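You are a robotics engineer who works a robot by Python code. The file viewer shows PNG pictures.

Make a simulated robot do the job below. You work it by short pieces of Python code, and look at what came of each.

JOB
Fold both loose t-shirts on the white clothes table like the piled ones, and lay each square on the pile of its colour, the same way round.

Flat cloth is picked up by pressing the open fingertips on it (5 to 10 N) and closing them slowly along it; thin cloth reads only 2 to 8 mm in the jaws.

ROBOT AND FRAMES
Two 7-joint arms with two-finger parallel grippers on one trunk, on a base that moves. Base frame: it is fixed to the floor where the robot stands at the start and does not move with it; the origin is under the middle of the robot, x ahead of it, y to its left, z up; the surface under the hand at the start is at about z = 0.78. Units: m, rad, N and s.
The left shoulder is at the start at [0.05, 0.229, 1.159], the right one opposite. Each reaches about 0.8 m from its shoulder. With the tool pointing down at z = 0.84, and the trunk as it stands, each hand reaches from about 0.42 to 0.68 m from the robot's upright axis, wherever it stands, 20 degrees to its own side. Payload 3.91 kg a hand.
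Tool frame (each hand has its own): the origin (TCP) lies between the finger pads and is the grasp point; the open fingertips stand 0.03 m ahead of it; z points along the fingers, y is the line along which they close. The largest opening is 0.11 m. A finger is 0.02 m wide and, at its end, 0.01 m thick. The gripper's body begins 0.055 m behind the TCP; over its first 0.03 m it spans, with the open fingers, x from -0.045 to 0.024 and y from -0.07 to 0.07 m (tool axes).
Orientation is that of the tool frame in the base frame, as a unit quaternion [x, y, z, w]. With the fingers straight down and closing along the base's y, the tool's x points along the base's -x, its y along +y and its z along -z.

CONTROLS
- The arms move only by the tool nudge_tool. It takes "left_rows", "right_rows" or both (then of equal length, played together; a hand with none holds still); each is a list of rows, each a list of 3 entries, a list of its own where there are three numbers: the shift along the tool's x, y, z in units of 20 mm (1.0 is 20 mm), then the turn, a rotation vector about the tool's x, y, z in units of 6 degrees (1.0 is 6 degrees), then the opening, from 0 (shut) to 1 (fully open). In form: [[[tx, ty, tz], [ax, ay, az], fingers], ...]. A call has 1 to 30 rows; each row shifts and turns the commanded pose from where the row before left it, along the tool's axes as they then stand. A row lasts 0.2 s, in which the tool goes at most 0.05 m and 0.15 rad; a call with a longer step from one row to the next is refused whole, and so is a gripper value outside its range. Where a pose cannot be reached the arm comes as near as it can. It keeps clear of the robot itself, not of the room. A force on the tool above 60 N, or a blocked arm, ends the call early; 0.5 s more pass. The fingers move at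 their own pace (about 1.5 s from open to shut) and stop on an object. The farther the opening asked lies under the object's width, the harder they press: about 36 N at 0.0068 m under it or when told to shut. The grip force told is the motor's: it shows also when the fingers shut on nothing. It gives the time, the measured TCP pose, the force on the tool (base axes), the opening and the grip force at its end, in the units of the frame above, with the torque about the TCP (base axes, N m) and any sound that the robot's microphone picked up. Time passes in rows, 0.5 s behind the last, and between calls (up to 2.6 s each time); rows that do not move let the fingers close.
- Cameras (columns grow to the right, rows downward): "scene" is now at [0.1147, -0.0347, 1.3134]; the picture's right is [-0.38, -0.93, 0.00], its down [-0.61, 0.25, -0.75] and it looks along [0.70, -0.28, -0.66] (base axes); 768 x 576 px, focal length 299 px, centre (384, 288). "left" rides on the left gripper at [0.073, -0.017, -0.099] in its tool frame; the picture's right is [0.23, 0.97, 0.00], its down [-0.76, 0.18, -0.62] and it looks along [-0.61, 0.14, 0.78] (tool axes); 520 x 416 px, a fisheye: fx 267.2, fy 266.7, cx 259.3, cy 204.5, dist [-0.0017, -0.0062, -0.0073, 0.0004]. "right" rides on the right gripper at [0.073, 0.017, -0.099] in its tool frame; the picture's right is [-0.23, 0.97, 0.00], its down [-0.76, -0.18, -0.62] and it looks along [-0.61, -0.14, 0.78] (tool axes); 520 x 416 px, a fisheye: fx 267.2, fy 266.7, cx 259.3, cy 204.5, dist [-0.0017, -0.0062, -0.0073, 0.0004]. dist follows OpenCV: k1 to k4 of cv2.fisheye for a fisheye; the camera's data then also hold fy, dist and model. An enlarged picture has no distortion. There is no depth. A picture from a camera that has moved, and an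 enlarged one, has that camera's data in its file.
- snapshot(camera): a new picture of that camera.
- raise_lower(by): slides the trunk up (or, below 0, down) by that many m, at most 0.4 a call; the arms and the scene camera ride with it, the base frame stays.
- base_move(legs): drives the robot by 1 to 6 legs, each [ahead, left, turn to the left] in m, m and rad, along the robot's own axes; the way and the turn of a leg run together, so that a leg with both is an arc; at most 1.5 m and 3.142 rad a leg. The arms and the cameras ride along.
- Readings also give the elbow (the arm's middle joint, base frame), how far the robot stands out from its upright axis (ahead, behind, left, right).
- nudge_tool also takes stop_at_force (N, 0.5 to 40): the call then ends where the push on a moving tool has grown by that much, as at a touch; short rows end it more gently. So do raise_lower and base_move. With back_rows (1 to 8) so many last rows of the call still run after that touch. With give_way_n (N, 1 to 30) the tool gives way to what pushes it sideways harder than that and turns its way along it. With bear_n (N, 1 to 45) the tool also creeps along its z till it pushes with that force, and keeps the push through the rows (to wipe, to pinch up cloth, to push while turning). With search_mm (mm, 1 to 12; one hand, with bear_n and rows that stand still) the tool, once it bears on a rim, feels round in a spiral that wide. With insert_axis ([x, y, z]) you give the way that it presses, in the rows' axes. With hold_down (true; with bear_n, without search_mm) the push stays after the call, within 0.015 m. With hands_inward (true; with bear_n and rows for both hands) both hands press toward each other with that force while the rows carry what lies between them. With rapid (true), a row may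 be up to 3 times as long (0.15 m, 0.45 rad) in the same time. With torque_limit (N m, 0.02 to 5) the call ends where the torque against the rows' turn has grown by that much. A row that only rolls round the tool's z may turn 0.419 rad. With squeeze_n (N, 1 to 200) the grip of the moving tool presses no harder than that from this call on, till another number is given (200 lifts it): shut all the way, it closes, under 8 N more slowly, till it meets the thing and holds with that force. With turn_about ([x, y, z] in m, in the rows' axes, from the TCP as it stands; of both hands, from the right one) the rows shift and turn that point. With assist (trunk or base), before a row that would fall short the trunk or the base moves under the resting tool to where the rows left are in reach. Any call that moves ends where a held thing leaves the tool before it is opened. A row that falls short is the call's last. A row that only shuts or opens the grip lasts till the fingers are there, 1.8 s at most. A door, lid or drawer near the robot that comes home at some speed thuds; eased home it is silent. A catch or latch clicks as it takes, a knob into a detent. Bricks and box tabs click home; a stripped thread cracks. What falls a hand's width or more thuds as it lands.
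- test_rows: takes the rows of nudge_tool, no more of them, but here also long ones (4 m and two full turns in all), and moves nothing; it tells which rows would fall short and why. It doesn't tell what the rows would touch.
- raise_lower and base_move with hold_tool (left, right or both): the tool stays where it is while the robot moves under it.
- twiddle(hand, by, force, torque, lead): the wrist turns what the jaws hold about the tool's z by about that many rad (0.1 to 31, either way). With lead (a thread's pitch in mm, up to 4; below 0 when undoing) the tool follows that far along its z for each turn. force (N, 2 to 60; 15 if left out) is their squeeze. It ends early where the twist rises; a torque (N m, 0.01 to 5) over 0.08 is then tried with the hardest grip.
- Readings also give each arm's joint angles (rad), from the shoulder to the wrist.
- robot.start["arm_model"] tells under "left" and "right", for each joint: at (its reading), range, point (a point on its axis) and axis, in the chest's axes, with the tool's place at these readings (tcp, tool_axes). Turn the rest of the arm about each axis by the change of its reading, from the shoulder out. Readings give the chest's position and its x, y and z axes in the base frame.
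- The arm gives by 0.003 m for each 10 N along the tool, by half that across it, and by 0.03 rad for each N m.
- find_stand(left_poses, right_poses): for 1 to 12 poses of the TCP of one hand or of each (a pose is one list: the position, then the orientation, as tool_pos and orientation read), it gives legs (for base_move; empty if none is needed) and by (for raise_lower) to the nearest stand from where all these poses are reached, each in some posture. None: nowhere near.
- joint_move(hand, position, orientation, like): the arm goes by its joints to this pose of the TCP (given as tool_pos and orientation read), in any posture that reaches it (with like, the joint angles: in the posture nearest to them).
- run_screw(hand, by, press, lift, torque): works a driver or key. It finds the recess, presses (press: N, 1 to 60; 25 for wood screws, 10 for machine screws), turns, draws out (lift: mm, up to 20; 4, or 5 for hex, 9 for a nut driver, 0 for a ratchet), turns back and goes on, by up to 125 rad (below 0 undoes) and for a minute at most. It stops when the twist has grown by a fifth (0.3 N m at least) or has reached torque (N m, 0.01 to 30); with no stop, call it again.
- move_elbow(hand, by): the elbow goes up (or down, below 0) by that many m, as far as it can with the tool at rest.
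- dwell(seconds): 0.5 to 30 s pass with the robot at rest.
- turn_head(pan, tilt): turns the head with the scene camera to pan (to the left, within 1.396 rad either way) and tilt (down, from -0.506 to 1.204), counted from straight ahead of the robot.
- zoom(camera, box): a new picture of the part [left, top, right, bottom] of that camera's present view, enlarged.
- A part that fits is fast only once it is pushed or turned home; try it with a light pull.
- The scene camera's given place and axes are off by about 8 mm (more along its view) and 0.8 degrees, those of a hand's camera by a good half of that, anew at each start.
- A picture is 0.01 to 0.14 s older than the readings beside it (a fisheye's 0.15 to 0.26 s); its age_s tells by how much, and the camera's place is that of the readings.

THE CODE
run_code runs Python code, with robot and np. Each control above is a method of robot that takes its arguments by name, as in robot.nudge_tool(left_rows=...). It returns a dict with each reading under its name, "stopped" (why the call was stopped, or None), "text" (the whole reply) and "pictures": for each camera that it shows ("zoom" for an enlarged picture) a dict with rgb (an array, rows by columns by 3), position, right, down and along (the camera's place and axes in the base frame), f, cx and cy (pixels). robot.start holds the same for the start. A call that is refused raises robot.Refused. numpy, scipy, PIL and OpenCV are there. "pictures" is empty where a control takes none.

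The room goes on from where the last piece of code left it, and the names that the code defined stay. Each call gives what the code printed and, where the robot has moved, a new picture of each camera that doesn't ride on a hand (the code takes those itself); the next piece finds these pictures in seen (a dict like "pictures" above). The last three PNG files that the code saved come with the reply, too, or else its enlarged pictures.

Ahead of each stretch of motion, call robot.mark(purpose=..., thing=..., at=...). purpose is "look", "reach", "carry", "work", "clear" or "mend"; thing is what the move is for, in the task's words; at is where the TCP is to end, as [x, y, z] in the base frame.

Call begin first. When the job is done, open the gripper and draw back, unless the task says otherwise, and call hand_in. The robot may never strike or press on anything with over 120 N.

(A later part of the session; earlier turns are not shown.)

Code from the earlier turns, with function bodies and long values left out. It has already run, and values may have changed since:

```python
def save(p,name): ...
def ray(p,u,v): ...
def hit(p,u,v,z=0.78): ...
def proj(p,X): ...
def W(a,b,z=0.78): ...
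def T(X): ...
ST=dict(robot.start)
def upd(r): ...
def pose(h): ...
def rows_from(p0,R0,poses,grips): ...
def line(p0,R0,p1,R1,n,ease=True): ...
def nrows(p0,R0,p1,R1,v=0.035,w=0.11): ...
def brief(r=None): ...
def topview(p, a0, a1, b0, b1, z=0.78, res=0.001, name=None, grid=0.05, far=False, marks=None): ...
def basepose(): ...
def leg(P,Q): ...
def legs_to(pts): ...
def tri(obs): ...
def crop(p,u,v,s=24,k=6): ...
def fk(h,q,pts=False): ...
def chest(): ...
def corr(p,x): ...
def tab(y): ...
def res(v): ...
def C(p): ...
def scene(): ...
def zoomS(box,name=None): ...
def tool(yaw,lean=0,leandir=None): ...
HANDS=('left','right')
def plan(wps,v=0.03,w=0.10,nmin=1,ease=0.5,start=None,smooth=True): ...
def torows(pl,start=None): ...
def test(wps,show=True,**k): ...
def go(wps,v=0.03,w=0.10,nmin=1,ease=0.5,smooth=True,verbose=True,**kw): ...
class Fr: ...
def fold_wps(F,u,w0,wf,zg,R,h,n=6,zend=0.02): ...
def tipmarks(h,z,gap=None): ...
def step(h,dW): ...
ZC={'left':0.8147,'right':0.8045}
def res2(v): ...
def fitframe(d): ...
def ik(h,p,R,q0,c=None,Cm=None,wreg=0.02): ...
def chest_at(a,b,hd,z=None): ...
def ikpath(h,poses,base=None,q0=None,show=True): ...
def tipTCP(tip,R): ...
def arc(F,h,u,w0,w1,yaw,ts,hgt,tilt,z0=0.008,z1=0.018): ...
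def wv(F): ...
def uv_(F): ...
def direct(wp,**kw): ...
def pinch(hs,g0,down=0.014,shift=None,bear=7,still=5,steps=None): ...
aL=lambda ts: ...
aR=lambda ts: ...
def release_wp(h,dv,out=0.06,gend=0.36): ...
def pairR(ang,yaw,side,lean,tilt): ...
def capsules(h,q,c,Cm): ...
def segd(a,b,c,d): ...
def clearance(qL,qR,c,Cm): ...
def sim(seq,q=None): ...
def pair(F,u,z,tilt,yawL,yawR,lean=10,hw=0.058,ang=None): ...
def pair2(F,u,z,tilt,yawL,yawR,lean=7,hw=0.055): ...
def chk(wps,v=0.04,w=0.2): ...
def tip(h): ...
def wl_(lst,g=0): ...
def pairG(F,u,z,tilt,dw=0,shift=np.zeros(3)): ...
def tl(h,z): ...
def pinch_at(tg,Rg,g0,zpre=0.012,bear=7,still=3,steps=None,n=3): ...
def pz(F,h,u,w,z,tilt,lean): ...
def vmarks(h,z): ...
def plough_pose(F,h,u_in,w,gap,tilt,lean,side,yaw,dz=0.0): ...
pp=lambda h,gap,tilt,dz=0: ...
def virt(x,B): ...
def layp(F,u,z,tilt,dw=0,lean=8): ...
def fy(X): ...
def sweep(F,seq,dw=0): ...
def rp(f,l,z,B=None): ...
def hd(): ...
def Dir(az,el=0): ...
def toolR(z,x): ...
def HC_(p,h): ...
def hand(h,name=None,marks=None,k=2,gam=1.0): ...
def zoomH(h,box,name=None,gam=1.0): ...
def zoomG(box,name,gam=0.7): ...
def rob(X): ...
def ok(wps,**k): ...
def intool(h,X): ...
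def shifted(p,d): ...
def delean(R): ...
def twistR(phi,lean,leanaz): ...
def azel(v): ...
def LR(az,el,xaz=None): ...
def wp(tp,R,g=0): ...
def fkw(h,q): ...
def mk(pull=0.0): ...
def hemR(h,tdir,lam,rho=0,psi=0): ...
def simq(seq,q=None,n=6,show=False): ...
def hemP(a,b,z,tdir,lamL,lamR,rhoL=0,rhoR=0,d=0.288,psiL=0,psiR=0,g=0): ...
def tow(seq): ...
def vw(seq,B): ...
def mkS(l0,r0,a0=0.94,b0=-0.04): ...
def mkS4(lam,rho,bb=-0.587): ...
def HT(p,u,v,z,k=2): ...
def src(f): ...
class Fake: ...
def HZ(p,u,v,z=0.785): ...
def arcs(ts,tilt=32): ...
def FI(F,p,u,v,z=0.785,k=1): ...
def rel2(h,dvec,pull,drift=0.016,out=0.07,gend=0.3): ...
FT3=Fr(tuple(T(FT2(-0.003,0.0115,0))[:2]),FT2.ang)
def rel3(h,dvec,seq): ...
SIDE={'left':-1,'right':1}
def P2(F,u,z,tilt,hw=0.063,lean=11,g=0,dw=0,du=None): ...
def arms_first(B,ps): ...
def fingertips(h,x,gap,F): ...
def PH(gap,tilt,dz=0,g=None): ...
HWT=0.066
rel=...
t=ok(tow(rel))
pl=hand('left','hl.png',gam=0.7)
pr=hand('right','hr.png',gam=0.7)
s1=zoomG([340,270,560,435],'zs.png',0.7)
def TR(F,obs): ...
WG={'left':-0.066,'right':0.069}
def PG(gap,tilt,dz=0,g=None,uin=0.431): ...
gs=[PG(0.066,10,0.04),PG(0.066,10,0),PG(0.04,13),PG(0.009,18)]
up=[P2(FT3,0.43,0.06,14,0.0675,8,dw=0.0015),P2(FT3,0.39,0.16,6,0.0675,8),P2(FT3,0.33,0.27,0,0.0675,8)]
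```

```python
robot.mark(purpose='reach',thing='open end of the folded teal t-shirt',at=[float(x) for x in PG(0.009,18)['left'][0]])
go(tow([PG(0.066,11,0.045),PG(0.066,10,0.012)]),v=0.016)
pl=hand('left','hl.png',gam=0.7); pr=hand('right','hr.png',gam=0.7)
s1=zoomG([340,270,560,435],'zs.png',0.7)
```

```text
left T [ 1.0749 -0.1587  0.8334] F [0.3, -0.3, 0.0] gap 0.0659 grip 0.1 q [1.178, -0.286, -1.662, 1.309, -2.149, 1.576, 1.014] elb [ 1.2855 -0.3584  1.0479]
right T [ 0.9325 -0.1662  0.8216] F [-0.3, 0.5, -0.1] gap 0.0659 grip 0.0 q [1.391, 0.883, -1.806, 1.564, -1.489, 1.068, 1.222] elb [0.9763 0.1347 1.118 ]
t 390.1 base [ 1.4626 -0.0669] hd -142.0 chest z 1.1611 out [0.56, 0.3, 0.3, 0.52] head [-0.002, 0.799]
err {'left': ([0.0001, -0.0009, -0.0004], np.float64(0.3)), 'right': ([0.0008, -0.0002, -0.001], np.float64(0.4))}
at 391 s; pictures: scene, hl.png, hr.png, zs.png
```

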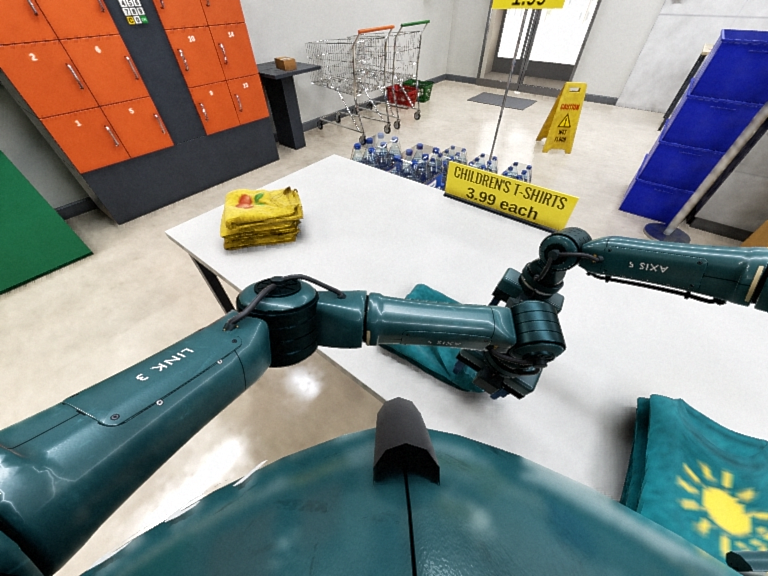

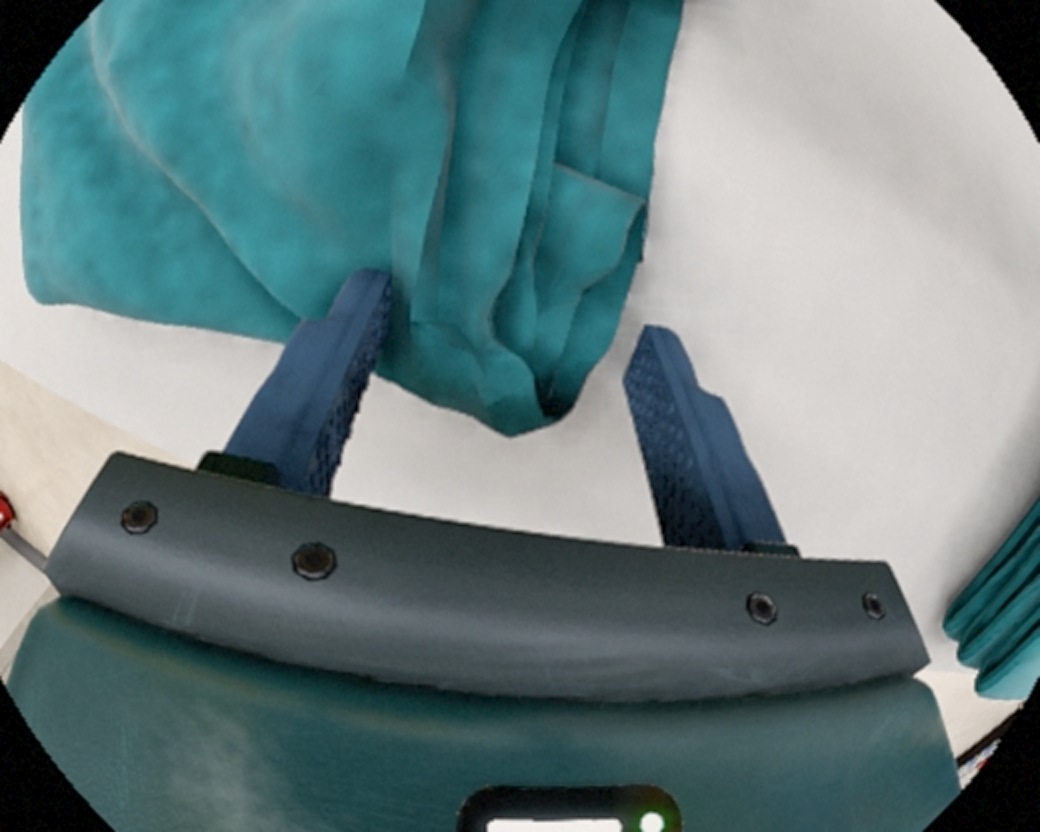

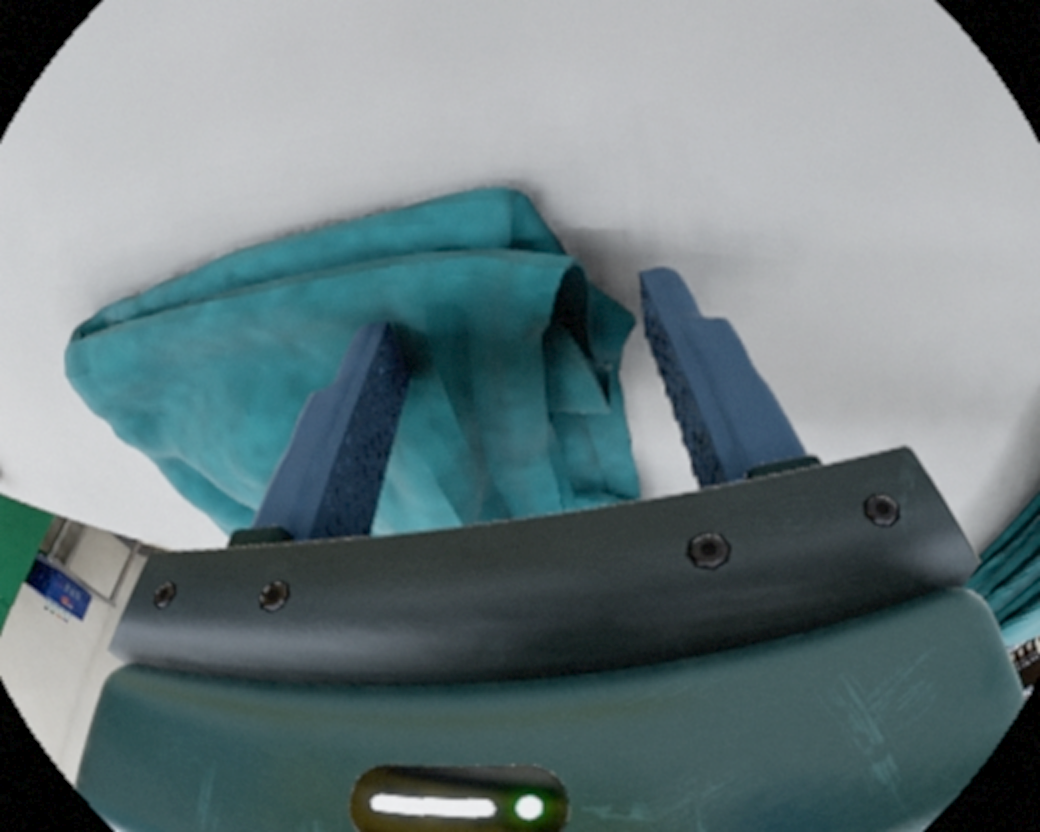

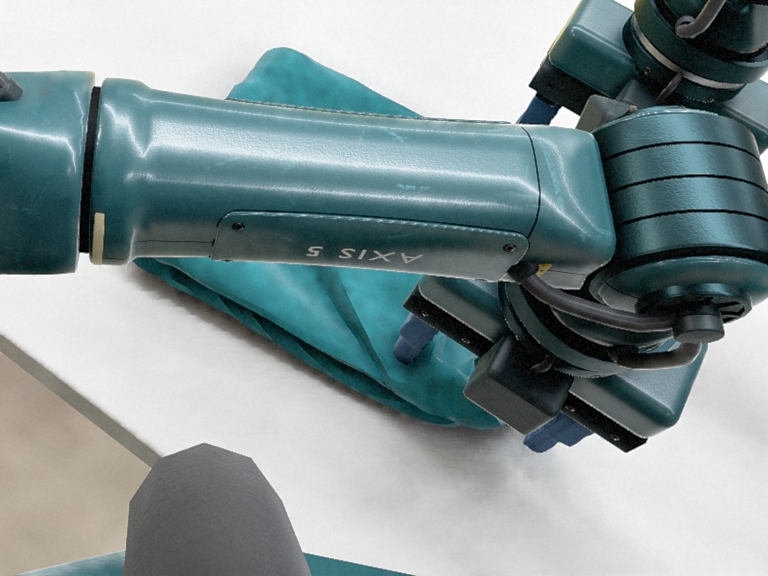

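```python
seq=[PG(0.066,10,0.006),PG(0.066,10,0.0)]+[PG(0.066,10)]*3
for gap,tl in [(0.060,10.5),(0.053,11.5),(0.046,12.5),(0.039,13.5),(0.032,14.5),(0.026,15.5),(0.020,16.5),(0.014,17.5)]: seq.append(PG(gap,tl))
seq+=[PG(0.010,18,g=0)]*3
direct(tow(seq),bear_n=6)
for h in HANDS: print(h,np.round(FT3.inv(T(tip(h))[:2]),4),round(tip(h)[2],4))
pl=hand('left','hl.png',gam=0.7); pr=hand('right','hr.png',gam=0.7)
s1=zoomG([340,270,560,435],'zs.png',0.7)
```

```text
left T [ 1.0758 -0.1801  0.8219] F [-1.4, -0.1, 9.7] gap 0.009 grip 35.5 q [1.192, -0.309, -1.738, 1.265, -2.189, 1.621, 1.014] elb [ 1.2821 -0.3521  1.0509]
right T [ 0.9329 -0.191   0.8098] F [-0.1, 1.1, 7.4] gap 0.0074 grip 33.4 q [1.318, 0.869, -1.758, 1.522, -1.457, 0.935, 1.148] elb [0.9792 0.1326 1.1032]
t 394.4 base [ 1.4627 -0.067 ] hd -142.0 chest z 1.1608 out [0.57, 0.3, 0.3, 0.52] head [-0.002, 0.799]
left [ 0.4369 -0.0656] 0.7937
right [0.4344 0.0692] 0.7816
at 395 s; pictures: scene, hl.png, hr.png, zs.png
```

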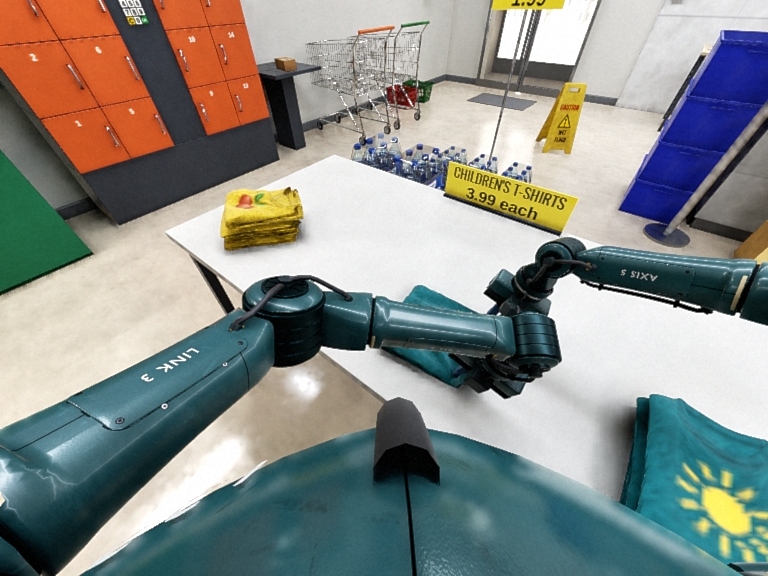

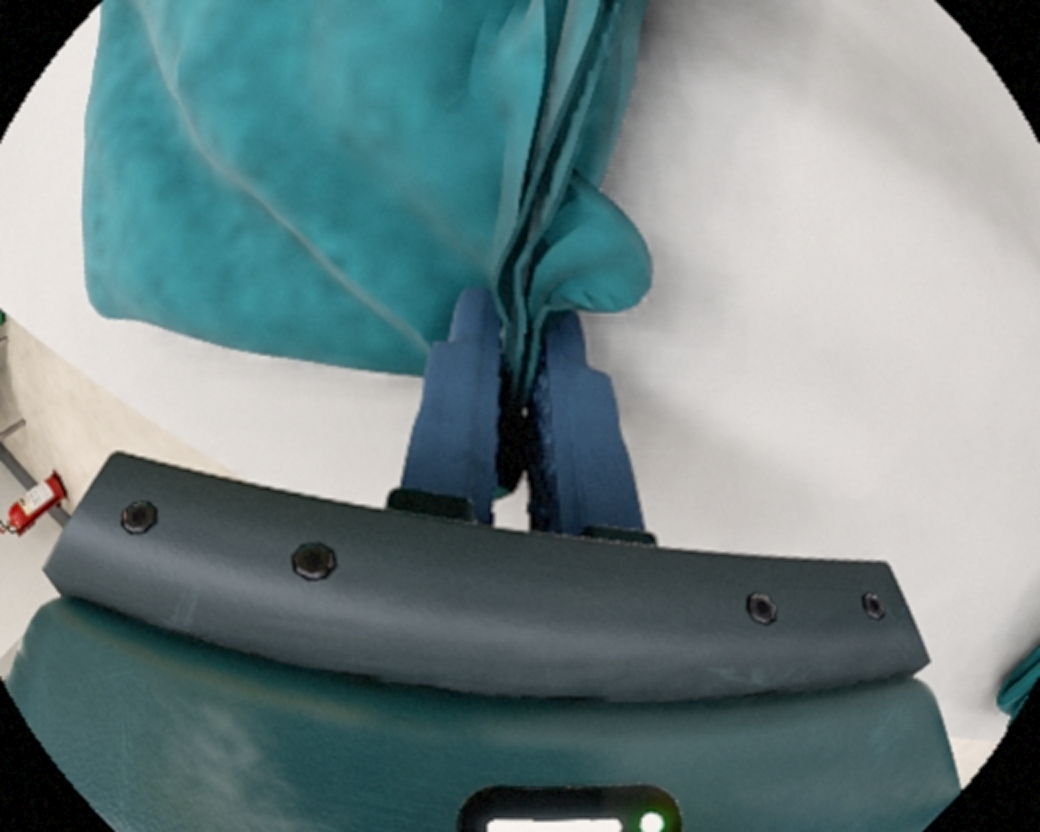

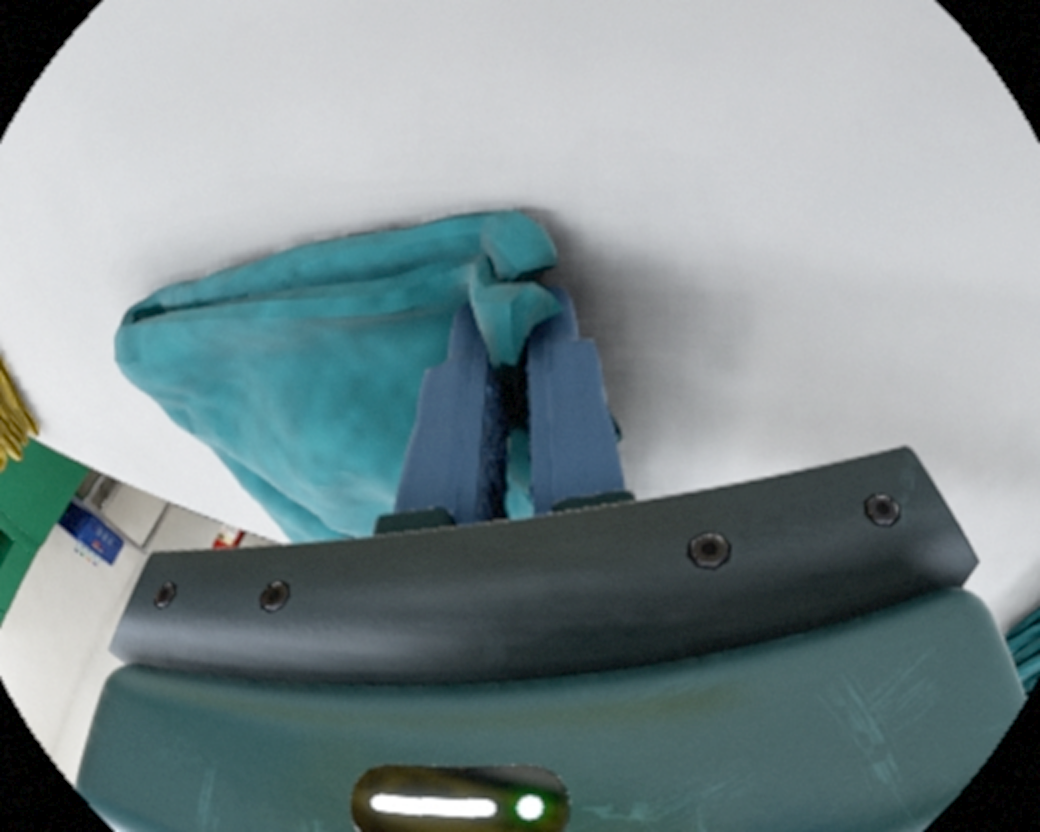

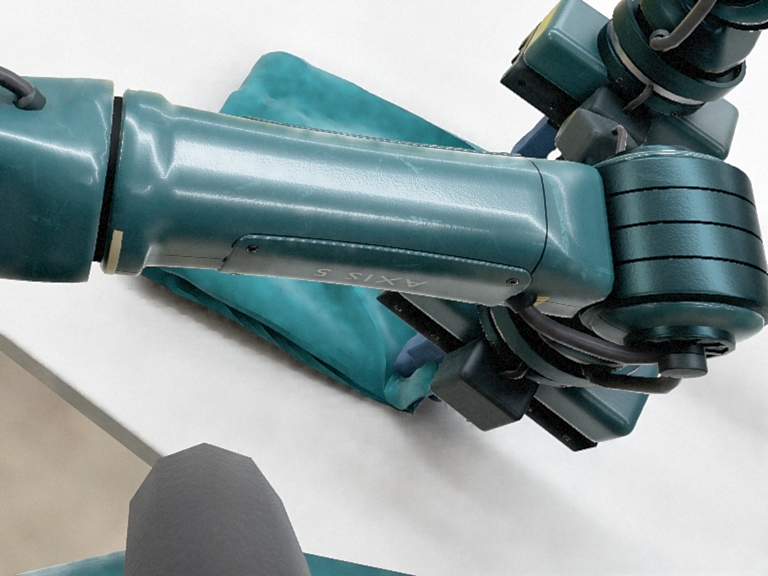

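```python
HWG=0.0674
up1=[P2(FT3,0.434,0.04,16,HWG,8,dw=0.0018),P2(FT3,0.42,0.10,11,HWG,8,dw=0.0018)]
t=ok(tow(up1)); print(t)
if t[0]:
    robot.mark(purpose='carry',thing='folded teal t-shirt, to the teal pile',at=[float(x) for x in W(0.96,0.11,0.89)])
    go(tow(up1),v=0.02,w=0.06)
pl=hand('left','hl.png',gam=0.6); pr=hand('right','hr.png',gam=0.6)
s1=zoomG([340,270,560,435],'zs.png',0.7)
```

```text
(True, 'every row is in reach')
left T [ 1.0767 -0.2016  0.9097] F [0.1, -0.5, -0.5] gap 0.008 grip 34.2 q [1.321, -0.171, -1.543, 1.466, -2.039, 1.702, 0.984] elb [ 1.2882 -0.4     1.0867]
right T [ 0.9337 -0.2085  0.9001] F [-0.1, 0.3, -0.3] gap 0.0067 grip 30.7 q [1.508, 0.815, -1.719, 1.555, -1.422, 1.232, 1.297] elb [0.9712 0.1114 1.144 ]
t 396.9 base [ 1.4626 -0.0669] hd -142.0 chest z 1.1609 out [0.58, 0.3, 0.3, 0.51] head [-0.002, 0.799]
err {'left': ([-0.0001, -0.001, -0.0042], np.float64(0.4)), 'right': ([-0.0002, 0.0004, -0.0036], np.float64(0.6))}
at 397 s; pictures: scene, hl.png, hr.png, zs.png
```

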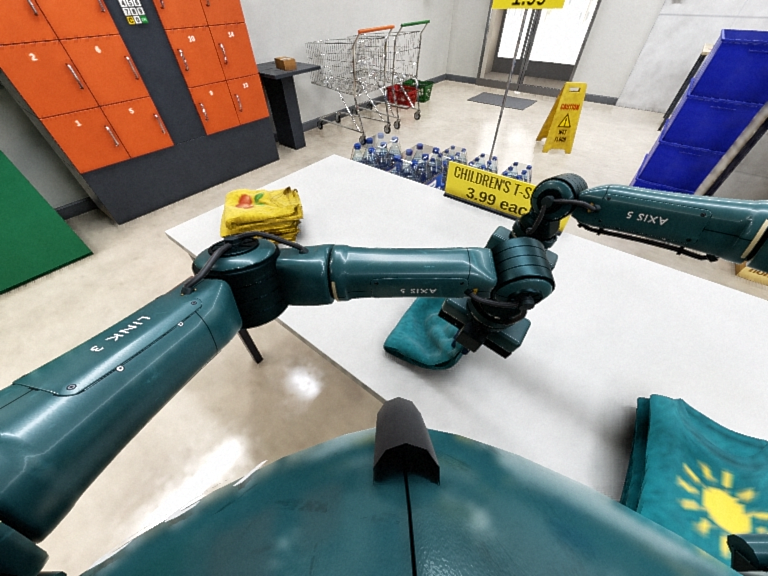

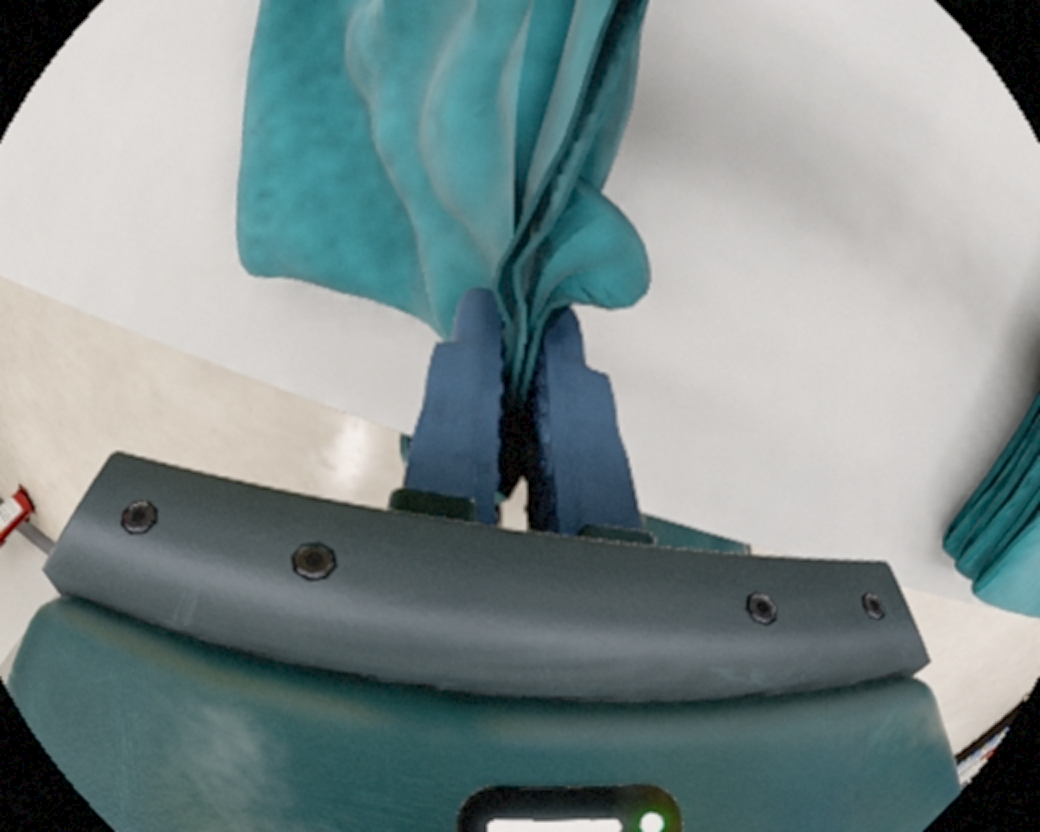

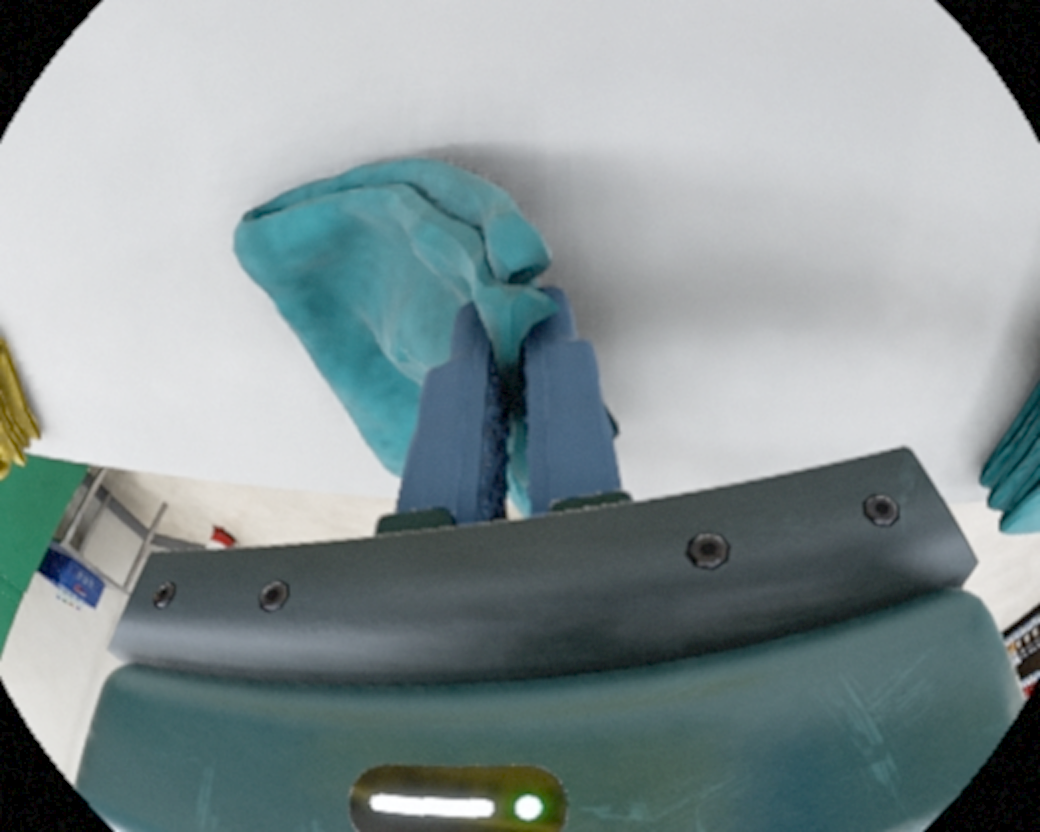

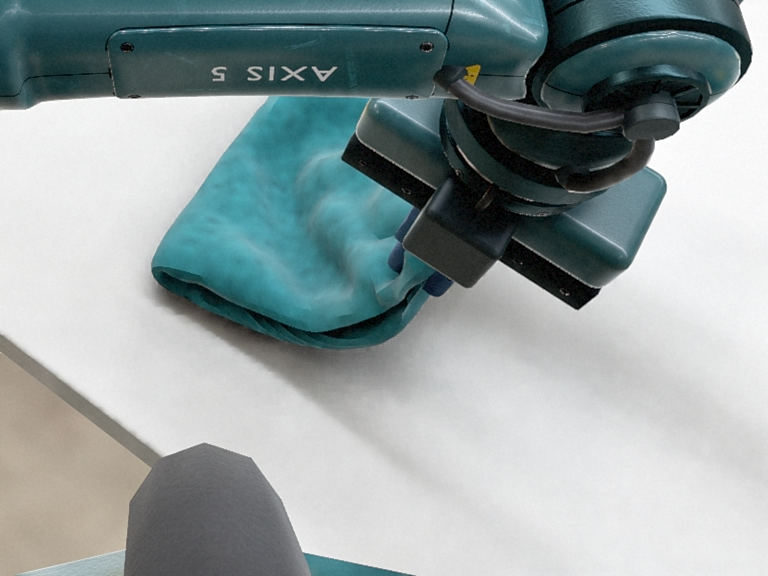

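```python
HPT=0.058
FP=Fr((1.141,0.176),180)
def LP(u,z,tilt,F=None,dw=0,lean=8,g=0,hw=None,dyaw=0):
    F=FP if F is None else F; hw=HWG if hw is None else hw
    o={}
    for h,sg in (('left',1),('right',-1)):
        R=pairR(F.ang,F.ang+90,sg,lean,tilt)
        o[h]=(tipTCP(F(u,sg*hw+dw,ZC[h]-0.03+HPT+z),R),R,g)
    return o
# is it the same relative hold?
a_=P2(FT3,0.4,0.1,0,HWG,8); b_=LP(0,0.1,0)
for x in (a_,b_):
    print(np.round(x['left'][1].inv().apply(x['right'][0]-x['left'][0]),4),np.round((x['left'][1].inv()*x['right'][1]).as_rotvec(degrees=True),1))
def PM(a,b,z,ang,tilt=0):
    "pair at table point, lay direction ang"
    return LP(0,z-HPT,tilt,Fr((a,b),ang))
lay=[(-0.045,0.205,-3),(-0.035,0.18,-3),(0,0.152,2),(0.05,0.125,8),(0.105,0.093,16),(0.15,0.06,22),(0.178,0.038,26),(0.215,0.035,22),(0.25,0.06,14)]
Bc=(float(basepose()[0]),float(basepose()[1]),218)
res=[]
for a0,hdg in [(1.415,180),(1.42,172),(1.425,165),(1.435,158),(1.45,150)]:
  for b0 in [-0.16,-0.10,-0.04,0.02]:
    B=(a0,b0,hdg)
    seq=[(Bc,P2(FT3,0.36,0.2,3,HWG,8)),(Bc,PM(1.03,-0.27,0.28,262)),(B,LP(-0.03,0.225,0))]+[(B,LP(*x)) for x in lay]
    o,q=simq(seq,n=3); print(B,[round(a+b,3) for a,b,c_ in o],min(c_ for a,b,c_ in o))
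```

```text
[0.1403 0.     0.03  ] [  0. -16.   0.]
[0.1403 0.     0.03  ] [ -0. -16.   0.]
(1.415, -0.16, 180) [0.0, 0.0, 0.032, 0.038, 0.039, 0.031, 0.03, 0.043, 0.065, 0.084, 0.094, 0.096] 0.03
(1.415, -0.1, 180) [0.0, 0.0, 0.0, 0.0, 0.0, 0.0, 0.0, 0.0, 0.022, 0.044, 0.056, 0.057] 0.03
(1.415, -0.04, 180) [0.0, 0.0, 0.0, 0.022, 0.022, 0.0, 0.0, 0.0, 0.0, 0.008, 0.021, 0.022] 0.03
(1.415, 0.02, 180) [0.0, 0.0, 0.008, 0.036, 0.036, 0.0, 0.0, 0.0, 0.0, 0.0, 0.0, 0.0] 0.03
(1.42, -0.16, 172) [0.0, 0.0, 0.0, 0.005, 0.004, 0.0, 0.0, 0.005, 0.029, 0.05, 0.061, 0.062] 0.03
(1.42, -0.1, 172) [0.0, 0.0, 0.0, 0.0, 0.0, 0.0, 0.0, 0.0, 0.0, 0.013, 0.025, 0.026] 0.03
(1.42, -0.04, 172) [0.0, 0.0, 0.0, 0.0, 0.0, 0.0, 0.0, 0.0, 0.0, 0.0, 0.0, 0.0] 0.03
(1.42, 0.02, 172) [0.0, 0.0, 0.0, 0.007, 0.007, 0.0, 0.0, 0.0, 0.0, 0.0, 0.0, 0.0] 0.03
(1.425, -0.16, 165) [0.0, 0.0, 0.0, 0.0, 0.0, 0.0, 0.0, 0.0, 0.001, 0.024, 0.053, 0.055] 0.03
(1.425, -0.1, 165) [0.0, 0.0, 0.0, 0.0, 0.0, 0.0, 0.0, 0.0, 0.0, 0.0, 0.007, 0.009] 0.03
(1.425, -0.04, 165) [0.0, 0.0, 0.0, 0.0, 0.0, 0.0, 0.0, 0.0, 0.0, 0.0, 0.0, 0.0] 0.03
(1.425, 0.02, 165) [0.0, 0.0, 0.0, 0.0, 0.0, 0.0, 0.0, 0.0, 0.0, 0.0, 0.0, 0.0] 0.03
(1.435, -0.16, 158) [0.0, 0.0, 0.0, 0.0, 0.0, 0.0, 0.0, 0.0, 0.0, 0.036, 0.066, 0.068] 0.03
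(1.435, -0.1, 158) [0.0, 0.0, 0.0, 0.0, 0.0, 0.0, 0.0, 0.0, 0.0, 0.016, 0.034, 0.035] 0.03
(1.435, -0.04, 158) [0.0, 0.0, 0.0, 0.0, 0.0, 0.0, 0.0, 0.0, 0.0, 0.007, 0.025, 0.027] 0.03
(1.435, 0.02, 158) [0.0, 0.0, 0.0, 0.0, 0.0, 0.0, 0.0, 0.0, 0.0, 0.003, 0.021, 0.023] 0.03
(1.45, -0.16, 150) [0.0, 0.0, 0.0, 0.0, 0.0, 0.0, 0.0, 0.0, 0.032, 0.068, 0.087, 0.088] 0.03
(1.45, -0.1, 150) [0.0, 0.0, 0.0, 0.0, 0.0, 0.0, 0.0, 0.0, 0.018, 0.055, 0.072, 0.074] 0.03
(1.45, -0.04, 150) [0.0, 0.0, 0.0, 0.0, 0.0, 0.0, 0.0, 0.0, 0.009, 0.046, 0.064, 0.065] 0.03
(1.45, 0.02, 150) [0.0, 0.0, 0.0, 0.0, 0.0, 0.0, 0.0, 0.0, 0.004, 0.042, 0.06, 0.061] 0.03
at 397 s; pictures: none, as the robot has not moved
```

```python
B7=(1.423,-0.03,168)
start=LP(-0.04,0.225,0)
v=arms_first(B7,start)
print({h:np.round(T(v[h][0]),3) for h in HANDS})
Wc=[P2(FT3,0.405,0.17,6,HWG,8),PM(1.045,-0.215,0.245,262,-2),PM(1.10,-0.17,0.278,245,0),v]
print(ok(tow(Wc))); chk(tow(Wc))
y=vw([LP(*x) for x in lay],B7)
allw={h:tow(Wc)[h]+y[h] for h in HANDS}
print(ok(allw)); chk(allw)
# keep the hands rigidly together along the way
pl_=plan(tow(Wc),v=0.025,w=0.08)
print([round(float(np.linalg.norm((a[0]+a[1].apply([0,0,0.03]))-(b[0]+b[1].apply([0,0,0.03])))),4) for a,b in zip(pl_['left'],pl_['right'])])
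```

```text
{'left': array([ 1.204, -0.166,  1.097]), 'right': array([ 1.094, -0.074,  1.087])}
(True, 'every row is in reach')
clearance [0.03 0.03 0.03 0.03 0.03 0.03 0.03 0.03 0.03] ikerr 0.0 {'left': [1.51, -0.05, -1.1, 1.96, -1.53, 1.92, 0.63], 'right': [2.03, 1.2, -1.61, 2.34, -1.09, 1.62, 2.55]}
(True, 'every row is in reach')
clearance [0.03 0.03 0.03 0.03 0.03 0.03 0.03 0.03 0.03 0.03 0.03 0.03 0.03 0.03 0.03 0.03 0.03 0.03 0.03] ikerr 0.0 {'left': [1.37, -0.04, -1.25, 0.71, -1.67, 1.66, -0.62], 'right': [1.54, 0.23, -1.79, 0.67, -1.22, 1.62, 1.8]}
Traceback (most recent call last):
  File "code148", line 12, in <module>
    print([round(float(np.linalg.norm((a[0]+a[1].apply([0,0,0.03]))-(b[0]+b[1].apply([0,0,0.03])))),4) for a,b in zip(pl_['left'],pl_['right'])])
                                            ^^^^^^^^^^
AttributeError: 'tuple' object has no attribute 'apply'
at 397 s; pictures: scene
```

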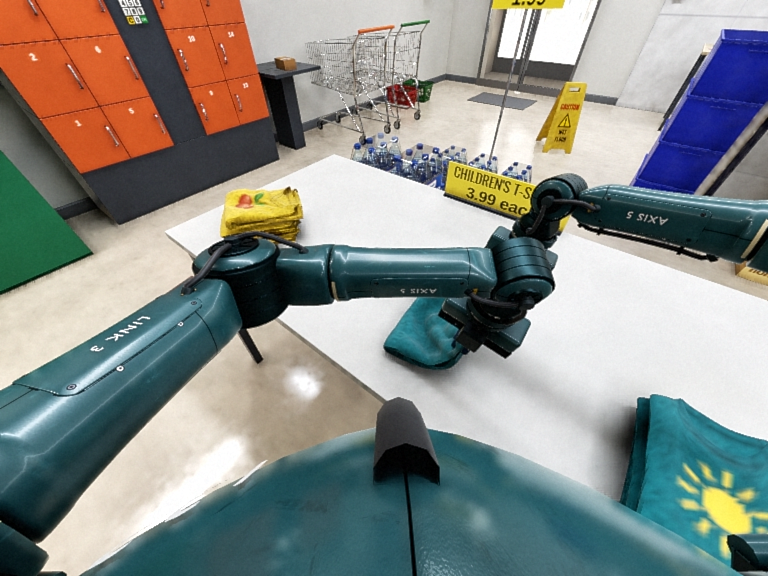

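```python
print(type(pl_), type(pl_['left']), len(pl_['left']), [type(x) for x in pl_['left']][:3])
def seqs(x):
    return x[1] if (isinstance(x,tuple) and isinstance(x[1],list)) else x
try:
    L_=pl_['left']; R_=pl_['right']
    if isinstance(L_,tuple): L_=[x for x in L_ if isinstance(x,list)][0]; R_=[x for x in R_ if isinstance(x,list)][0]
    print([round(float(np.linalg.norm((a[0]+a[1].apply([0,0,0.03]))-(b[0]+b[1].apply([0,0,0.03])))),4) for a,b in zip(L_,R_)])
except Exception as e:
    print('err',e, pl_['left'][0])
```

```text
<class 'dict'> <class 'tuple'> 2 [<class 'list'>, <class 'list'>]
[0.1347, 0.1343, 0.1344, 0.1355, 0.1364, 0.1363, 0.1344, 0.1334, 0.1342, 0.1354, 0.1357, 0.1356, 0.1353, 0.1352]
at 397 s; pictures: none, as the robot has not moved
```

```python
robot.mark(purpose='carry',thing='folded teal t-shirt, to the teal pile',at=[float(x) for x in LP(0.178,0.038,26)['left'][0]])
go(tow(Wc),v=0.025,w=0.08)
print(ST['stopped'])
if not ST['stopped'] and ST['left_finger_gap']>0.004 and ST['right_finger_gap']>0.004:
    r=robot.base_move(legs=legs_to([B7])); upd(r); brief(r); print(r['stopped'])
for h in HANDS: print(h,np.round(FP.inv(T(tip(h))[:2]),4),round(tip(h)[2],4))
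pl=hand('left','hl.png',gam=0.6); pr=hand('right','hr.png',gam=0.6)
s1=zoomG([400,270,768,576],'zs.png',0.7)
```

```text
left T [ 1.2047 -0.1661  1.0969] F [-0.1, 0.2, -0.5] gap 0.008 grip 33.5 q [1.707, 0.038, -1.257, 1.967, -1.398, 1.689, 0.607] elb [ 1.3169 -0.4598  1.2101]
right T [ 1.0938 -0.0726  1.0865] F [0.0, 0.0, -0.4] gap 0.0064 grip 29.9 q [2.016, 1.204, -1.592, 2.344, -1.096, 1.62, 2.536] elb [1.014  0.2341 1.217 ]
t 400.4 base [ 1.4627 -0.067 ] hd -142.0 chest z 1.1613 out [0.42, 0.3, 0.3, 0.57] head [-0.002, 0.799]
err {'left': ([0.0006, -0.0004, -0.0005], np.float64(0.3)), 'right': ([-0.0006, 0.001, -0.0007], np.float64(0.5))}
None
left T [1.1802 0.1084 1.0967] F [-0.2, 0.3, -0.4] gap 0.0077 grip 32.7 q [1.707, 0.038, -1.257, 1.967, -1.4, 1.689, 0.602] elb [ 1.0249 -0.1652  1.21  ]
right T [1.1823 0.2526 1.0873] F [-0.1, 0.1, -0.6] gap 0.0064 grip 29.5 q [2.016, 1.203, -1.59, 2.34, -1.094, 1.62, 2.543] elb [1.3693 0.509  1.2171]
t 403.4 base [ 1.4223 -0.0227] hd 167.2 chest z 1.1616 out [0.42, 0.3, 0.3, 0.57] head [-0.002, 0.799]
None
left [-0.0393  0.0633] 1.067
right [-0.0413 -0.0723] 1.0576
at 405 s; pictures: scene, hl.png, hr.png, zs.png
```

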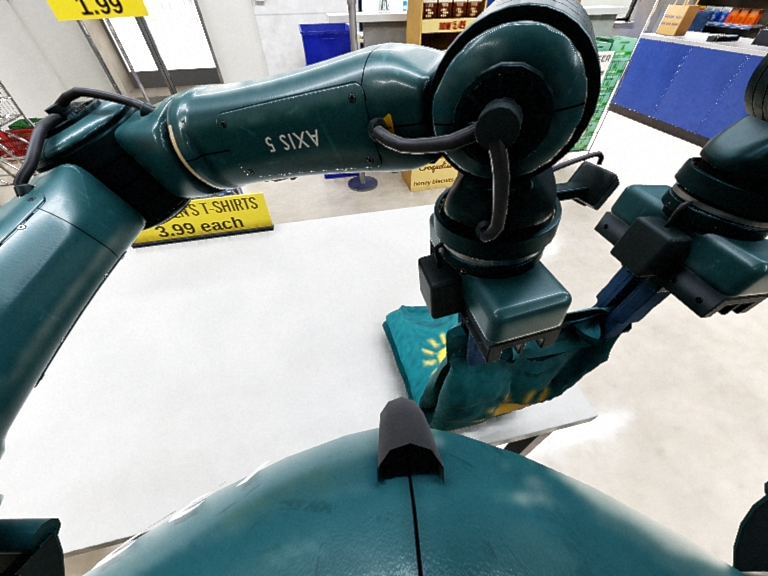

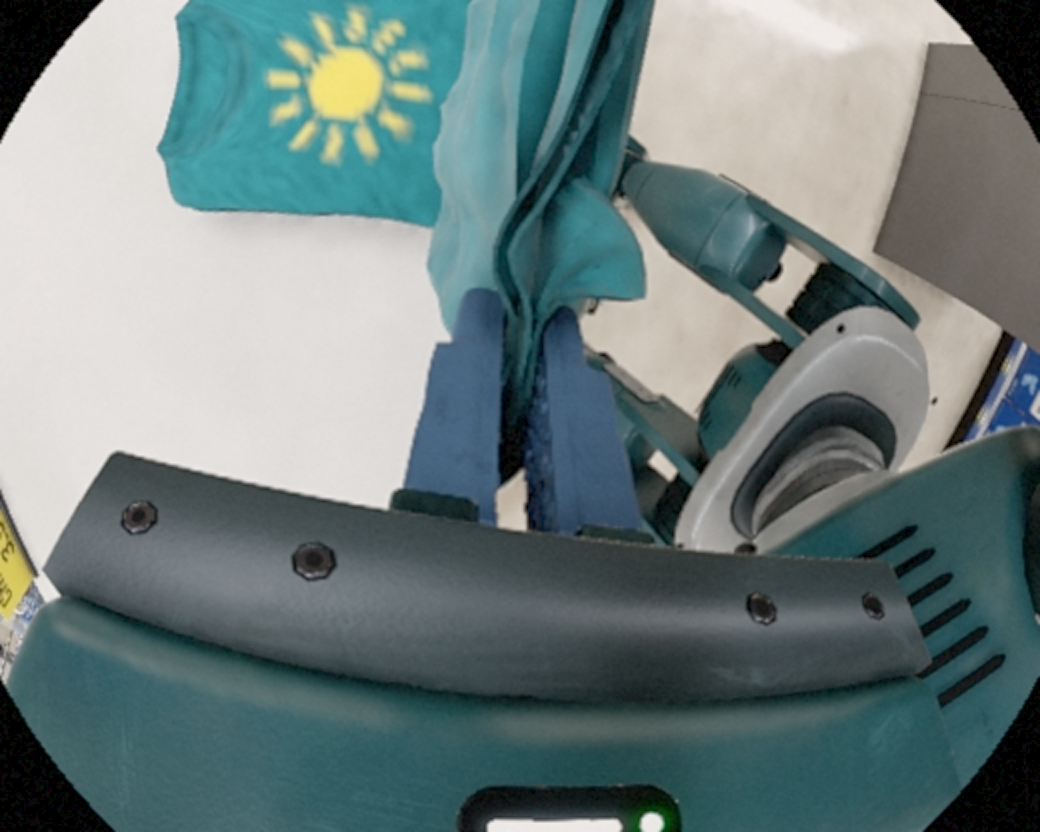

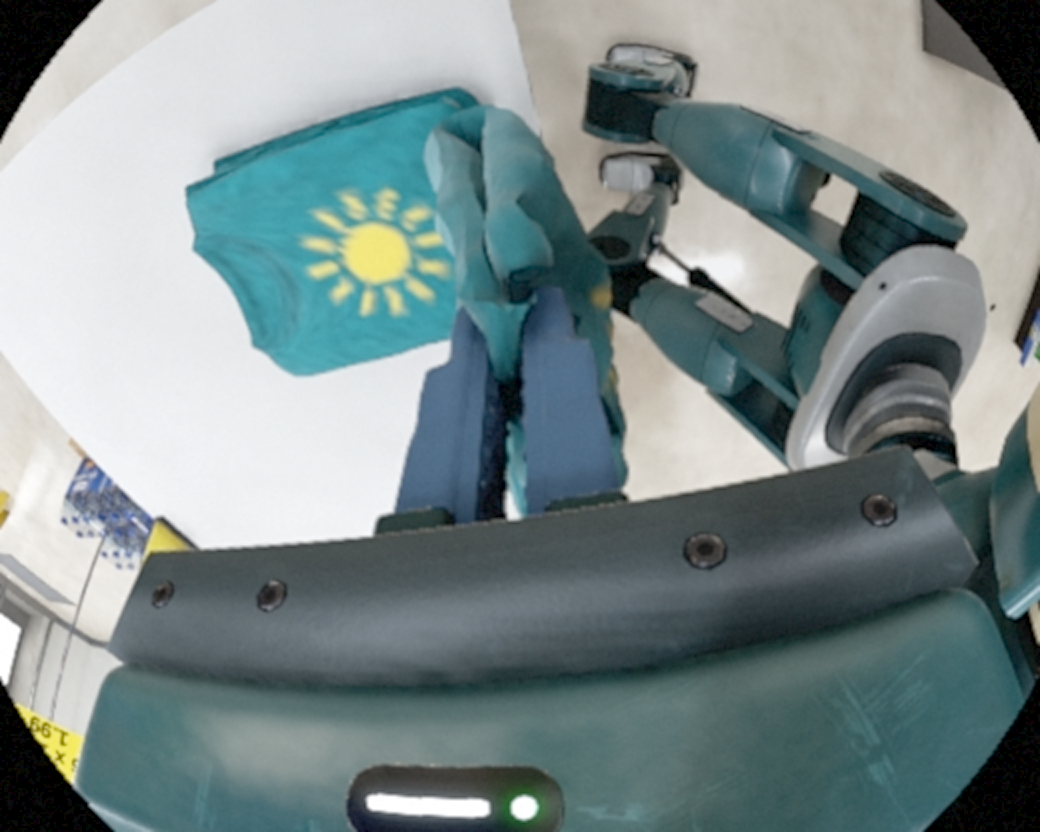

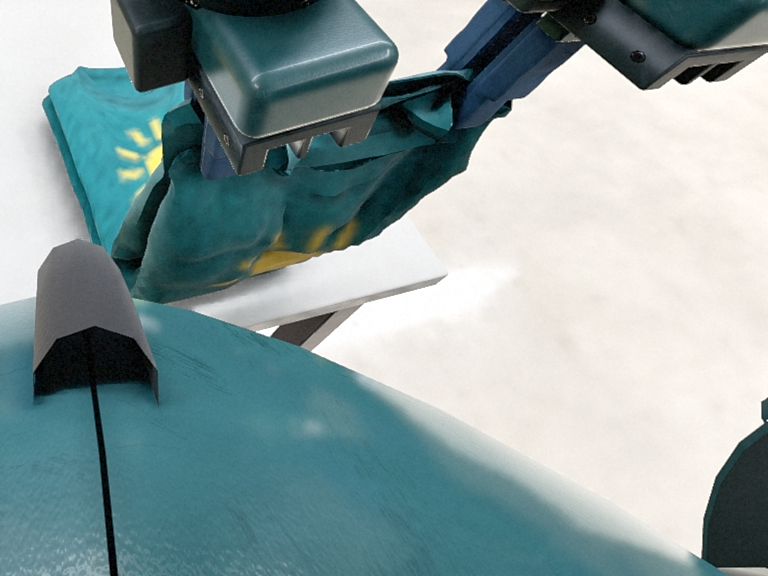

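```python
for nm,a,b in [('neck -b',(159,151),(253,346)),('neck +b',(177,15),(194,246)),('sun',(346,83),(376,253)),('sh -b',(180,207),(292,374))]:
    print(nm,TR(FP,[(pl,a[0]/2,a[1]/2),(pr,b[0]/2,b[1]/2)]), 'L',FI(FP,pl,*a,0.838,k=2),'R',FI(FP,pr,*b,0.830,k=2))
for nm,px in [('sh +b',(187,188)),('edge +b',(330,132)),('fold corner',(450,97)),('edge -b',(448,340))]: print('R',nm,FI(FP,pr,*px,0.828,k=2))
for nm,px in [('edge -b',(300,213)),('edge -b',(432,226))]: print('L',nm,FI(FP,pl,*px,0.833,k=2))
for nm,px in [('neck -b',(78,67)),('sh -b',(50,88)),('edge',(95,215))]: print('S',nm,FI(FP,s1,*px,0.835))
zr=zoomH('right',[180,20,320,160],'zr.png',0.6)
s2=zoomG([410,320,620,440],'zs.png',0.55)
```

```text
neck -b (array([0.223, 0.054]), 0.8373, array([[ 2.2,  0.4],
       [-1.9,  0.8]])) L [0.2268 0.0533] R [0.2244 0.0582]
neck +b (array([ 0.2222, -0.0535]), 0.8354, array([[ 3.7,  0.7],
       [-3.5,  1.6]])) L [ 0.2279 -0.0549] R [ 0.2188 -0.0517]
sun (array([ 0.0739, -0.0014]), 0.8486, array([[ 2.7,  0.8],
       [-2.6,  0.6]])) L [ 0.0808 -0.0026] R [0.0773 0.008 ]
sh -b (array([0.205 , 0.0983]), 0.8328, array([[ 0.9,  0.2],
       [-0.8,  0.3]])) L [0.2034 0.0968] R [0.2053 0.1002]
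R sh +b [ 0.1974 -0.098 ]
R edge +b [ 0.0728 -0.0919]
R fold corner [-0.0108 -0.0889]
R edge -b [0.0526 0.1059]
L edge -b [0.1026 0.0942]
L edge -b [0.005  0.0899]
S neck -b [0.2233 0.0575]
S sh -b [0.2011 0.0954]
S edge [0.0478 0.0892]
at 405 s; pictures: zr.png, zs.png
```

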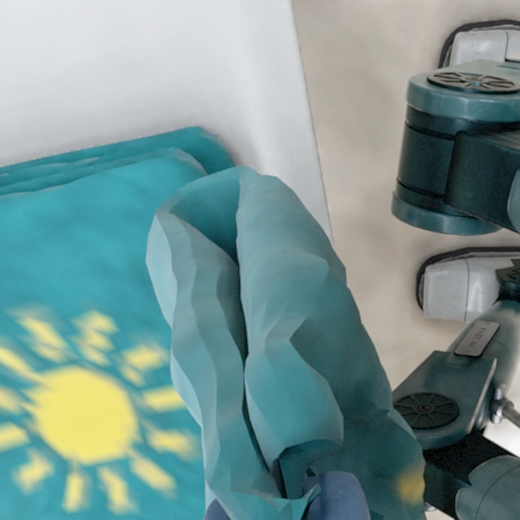

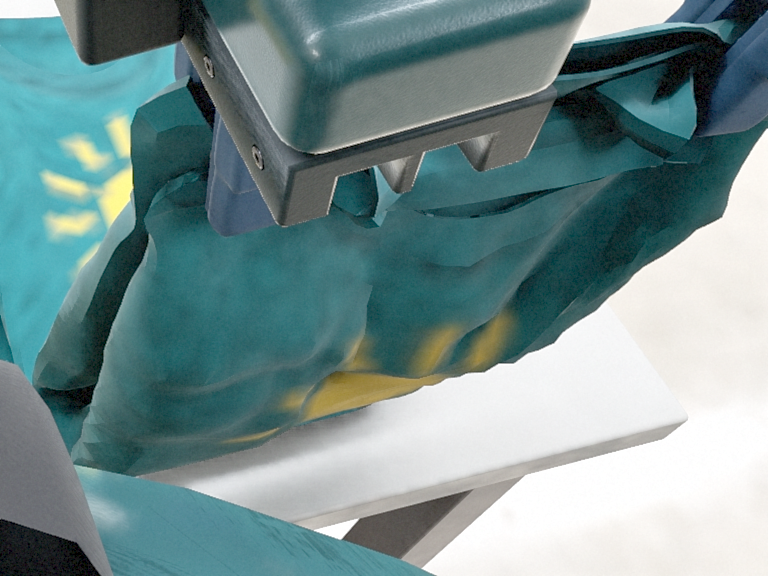

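```python
for nm,px,z in [('pile corner',(175,149),0.828),('pile fold',(205,172),0.822),('low corner',(200,128),0.79),('packet bottom',(240,168),0.868),('packet front',(150,240),0.89)]: print(nm,FI(FP,zr,*px,z))
L1=[LP(u,z,t_,dw=0.001) for u,z,t_ in [(-0.048,0.205,-2),(-0.036,0.184,-2),(0.0,0.164,3),(0.05,0.139,9)]]
L2=[LP(u,z,t_,dw=0.001) for u,z,t_ in [(0.10,0.107,16),(0.14,0.071,22),(0.165,0.04,26),(0.205,0.036,22),(0.24,0.06,14)]]
t=ok(tow(L1+L2)); print(t)
if t[0]:
    go(tow(L1),v=0.018,w=0.06)
pl=hand('left','hl.png',gam=0.6); pr=hand('right','hr.png',gam=0.6)
s1=zoomG([360,280,620,475],'zs.png',0.6)
```

```text
pile corner [-0.0069 -0.0894]
pile fold [-0.0151 -0.0775]
low corner [-0.0142 -0.0864]
packet bottom [-0.0335 -0.0865]
packet front [ 0.0017 -0.0783]
(True, 'every row is in reach')
left T [1.0867 0.1026 1.0118] F [-0.3, 0.3, -0.4] gap 0.0077 grip 33.2 q [1.496, 0.213, -1.379, 1.789, -1.482, 1.583, 0.241] elb [ 1.0129 -0.2164  1.1421]
right T [1.0865 0.2466 1.0005] F [0.3, 0.4, -0.1] gap 0.0064 grip 29.2 q [1.784, 0.911, -1.749, 1.969, -1.248, 1.513, 2.389] elb [1.277  0.4792 1.2009]
t 407.6 base [ 1.4223 -0.0226] hd 167.2 chest z 1.1613 out [0.47, 0.3, 0.33, 0.52] head [-0.002, 0.799]
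err {'left': ([0.0003, -0.0008, 0.0008], np.float64(0.3)), 'right': ([0.0001, 0.0, -0.0003], np.float64(0.4))}
at 408 s; pictures: scene, hl.png, hr.png, zs.png
```

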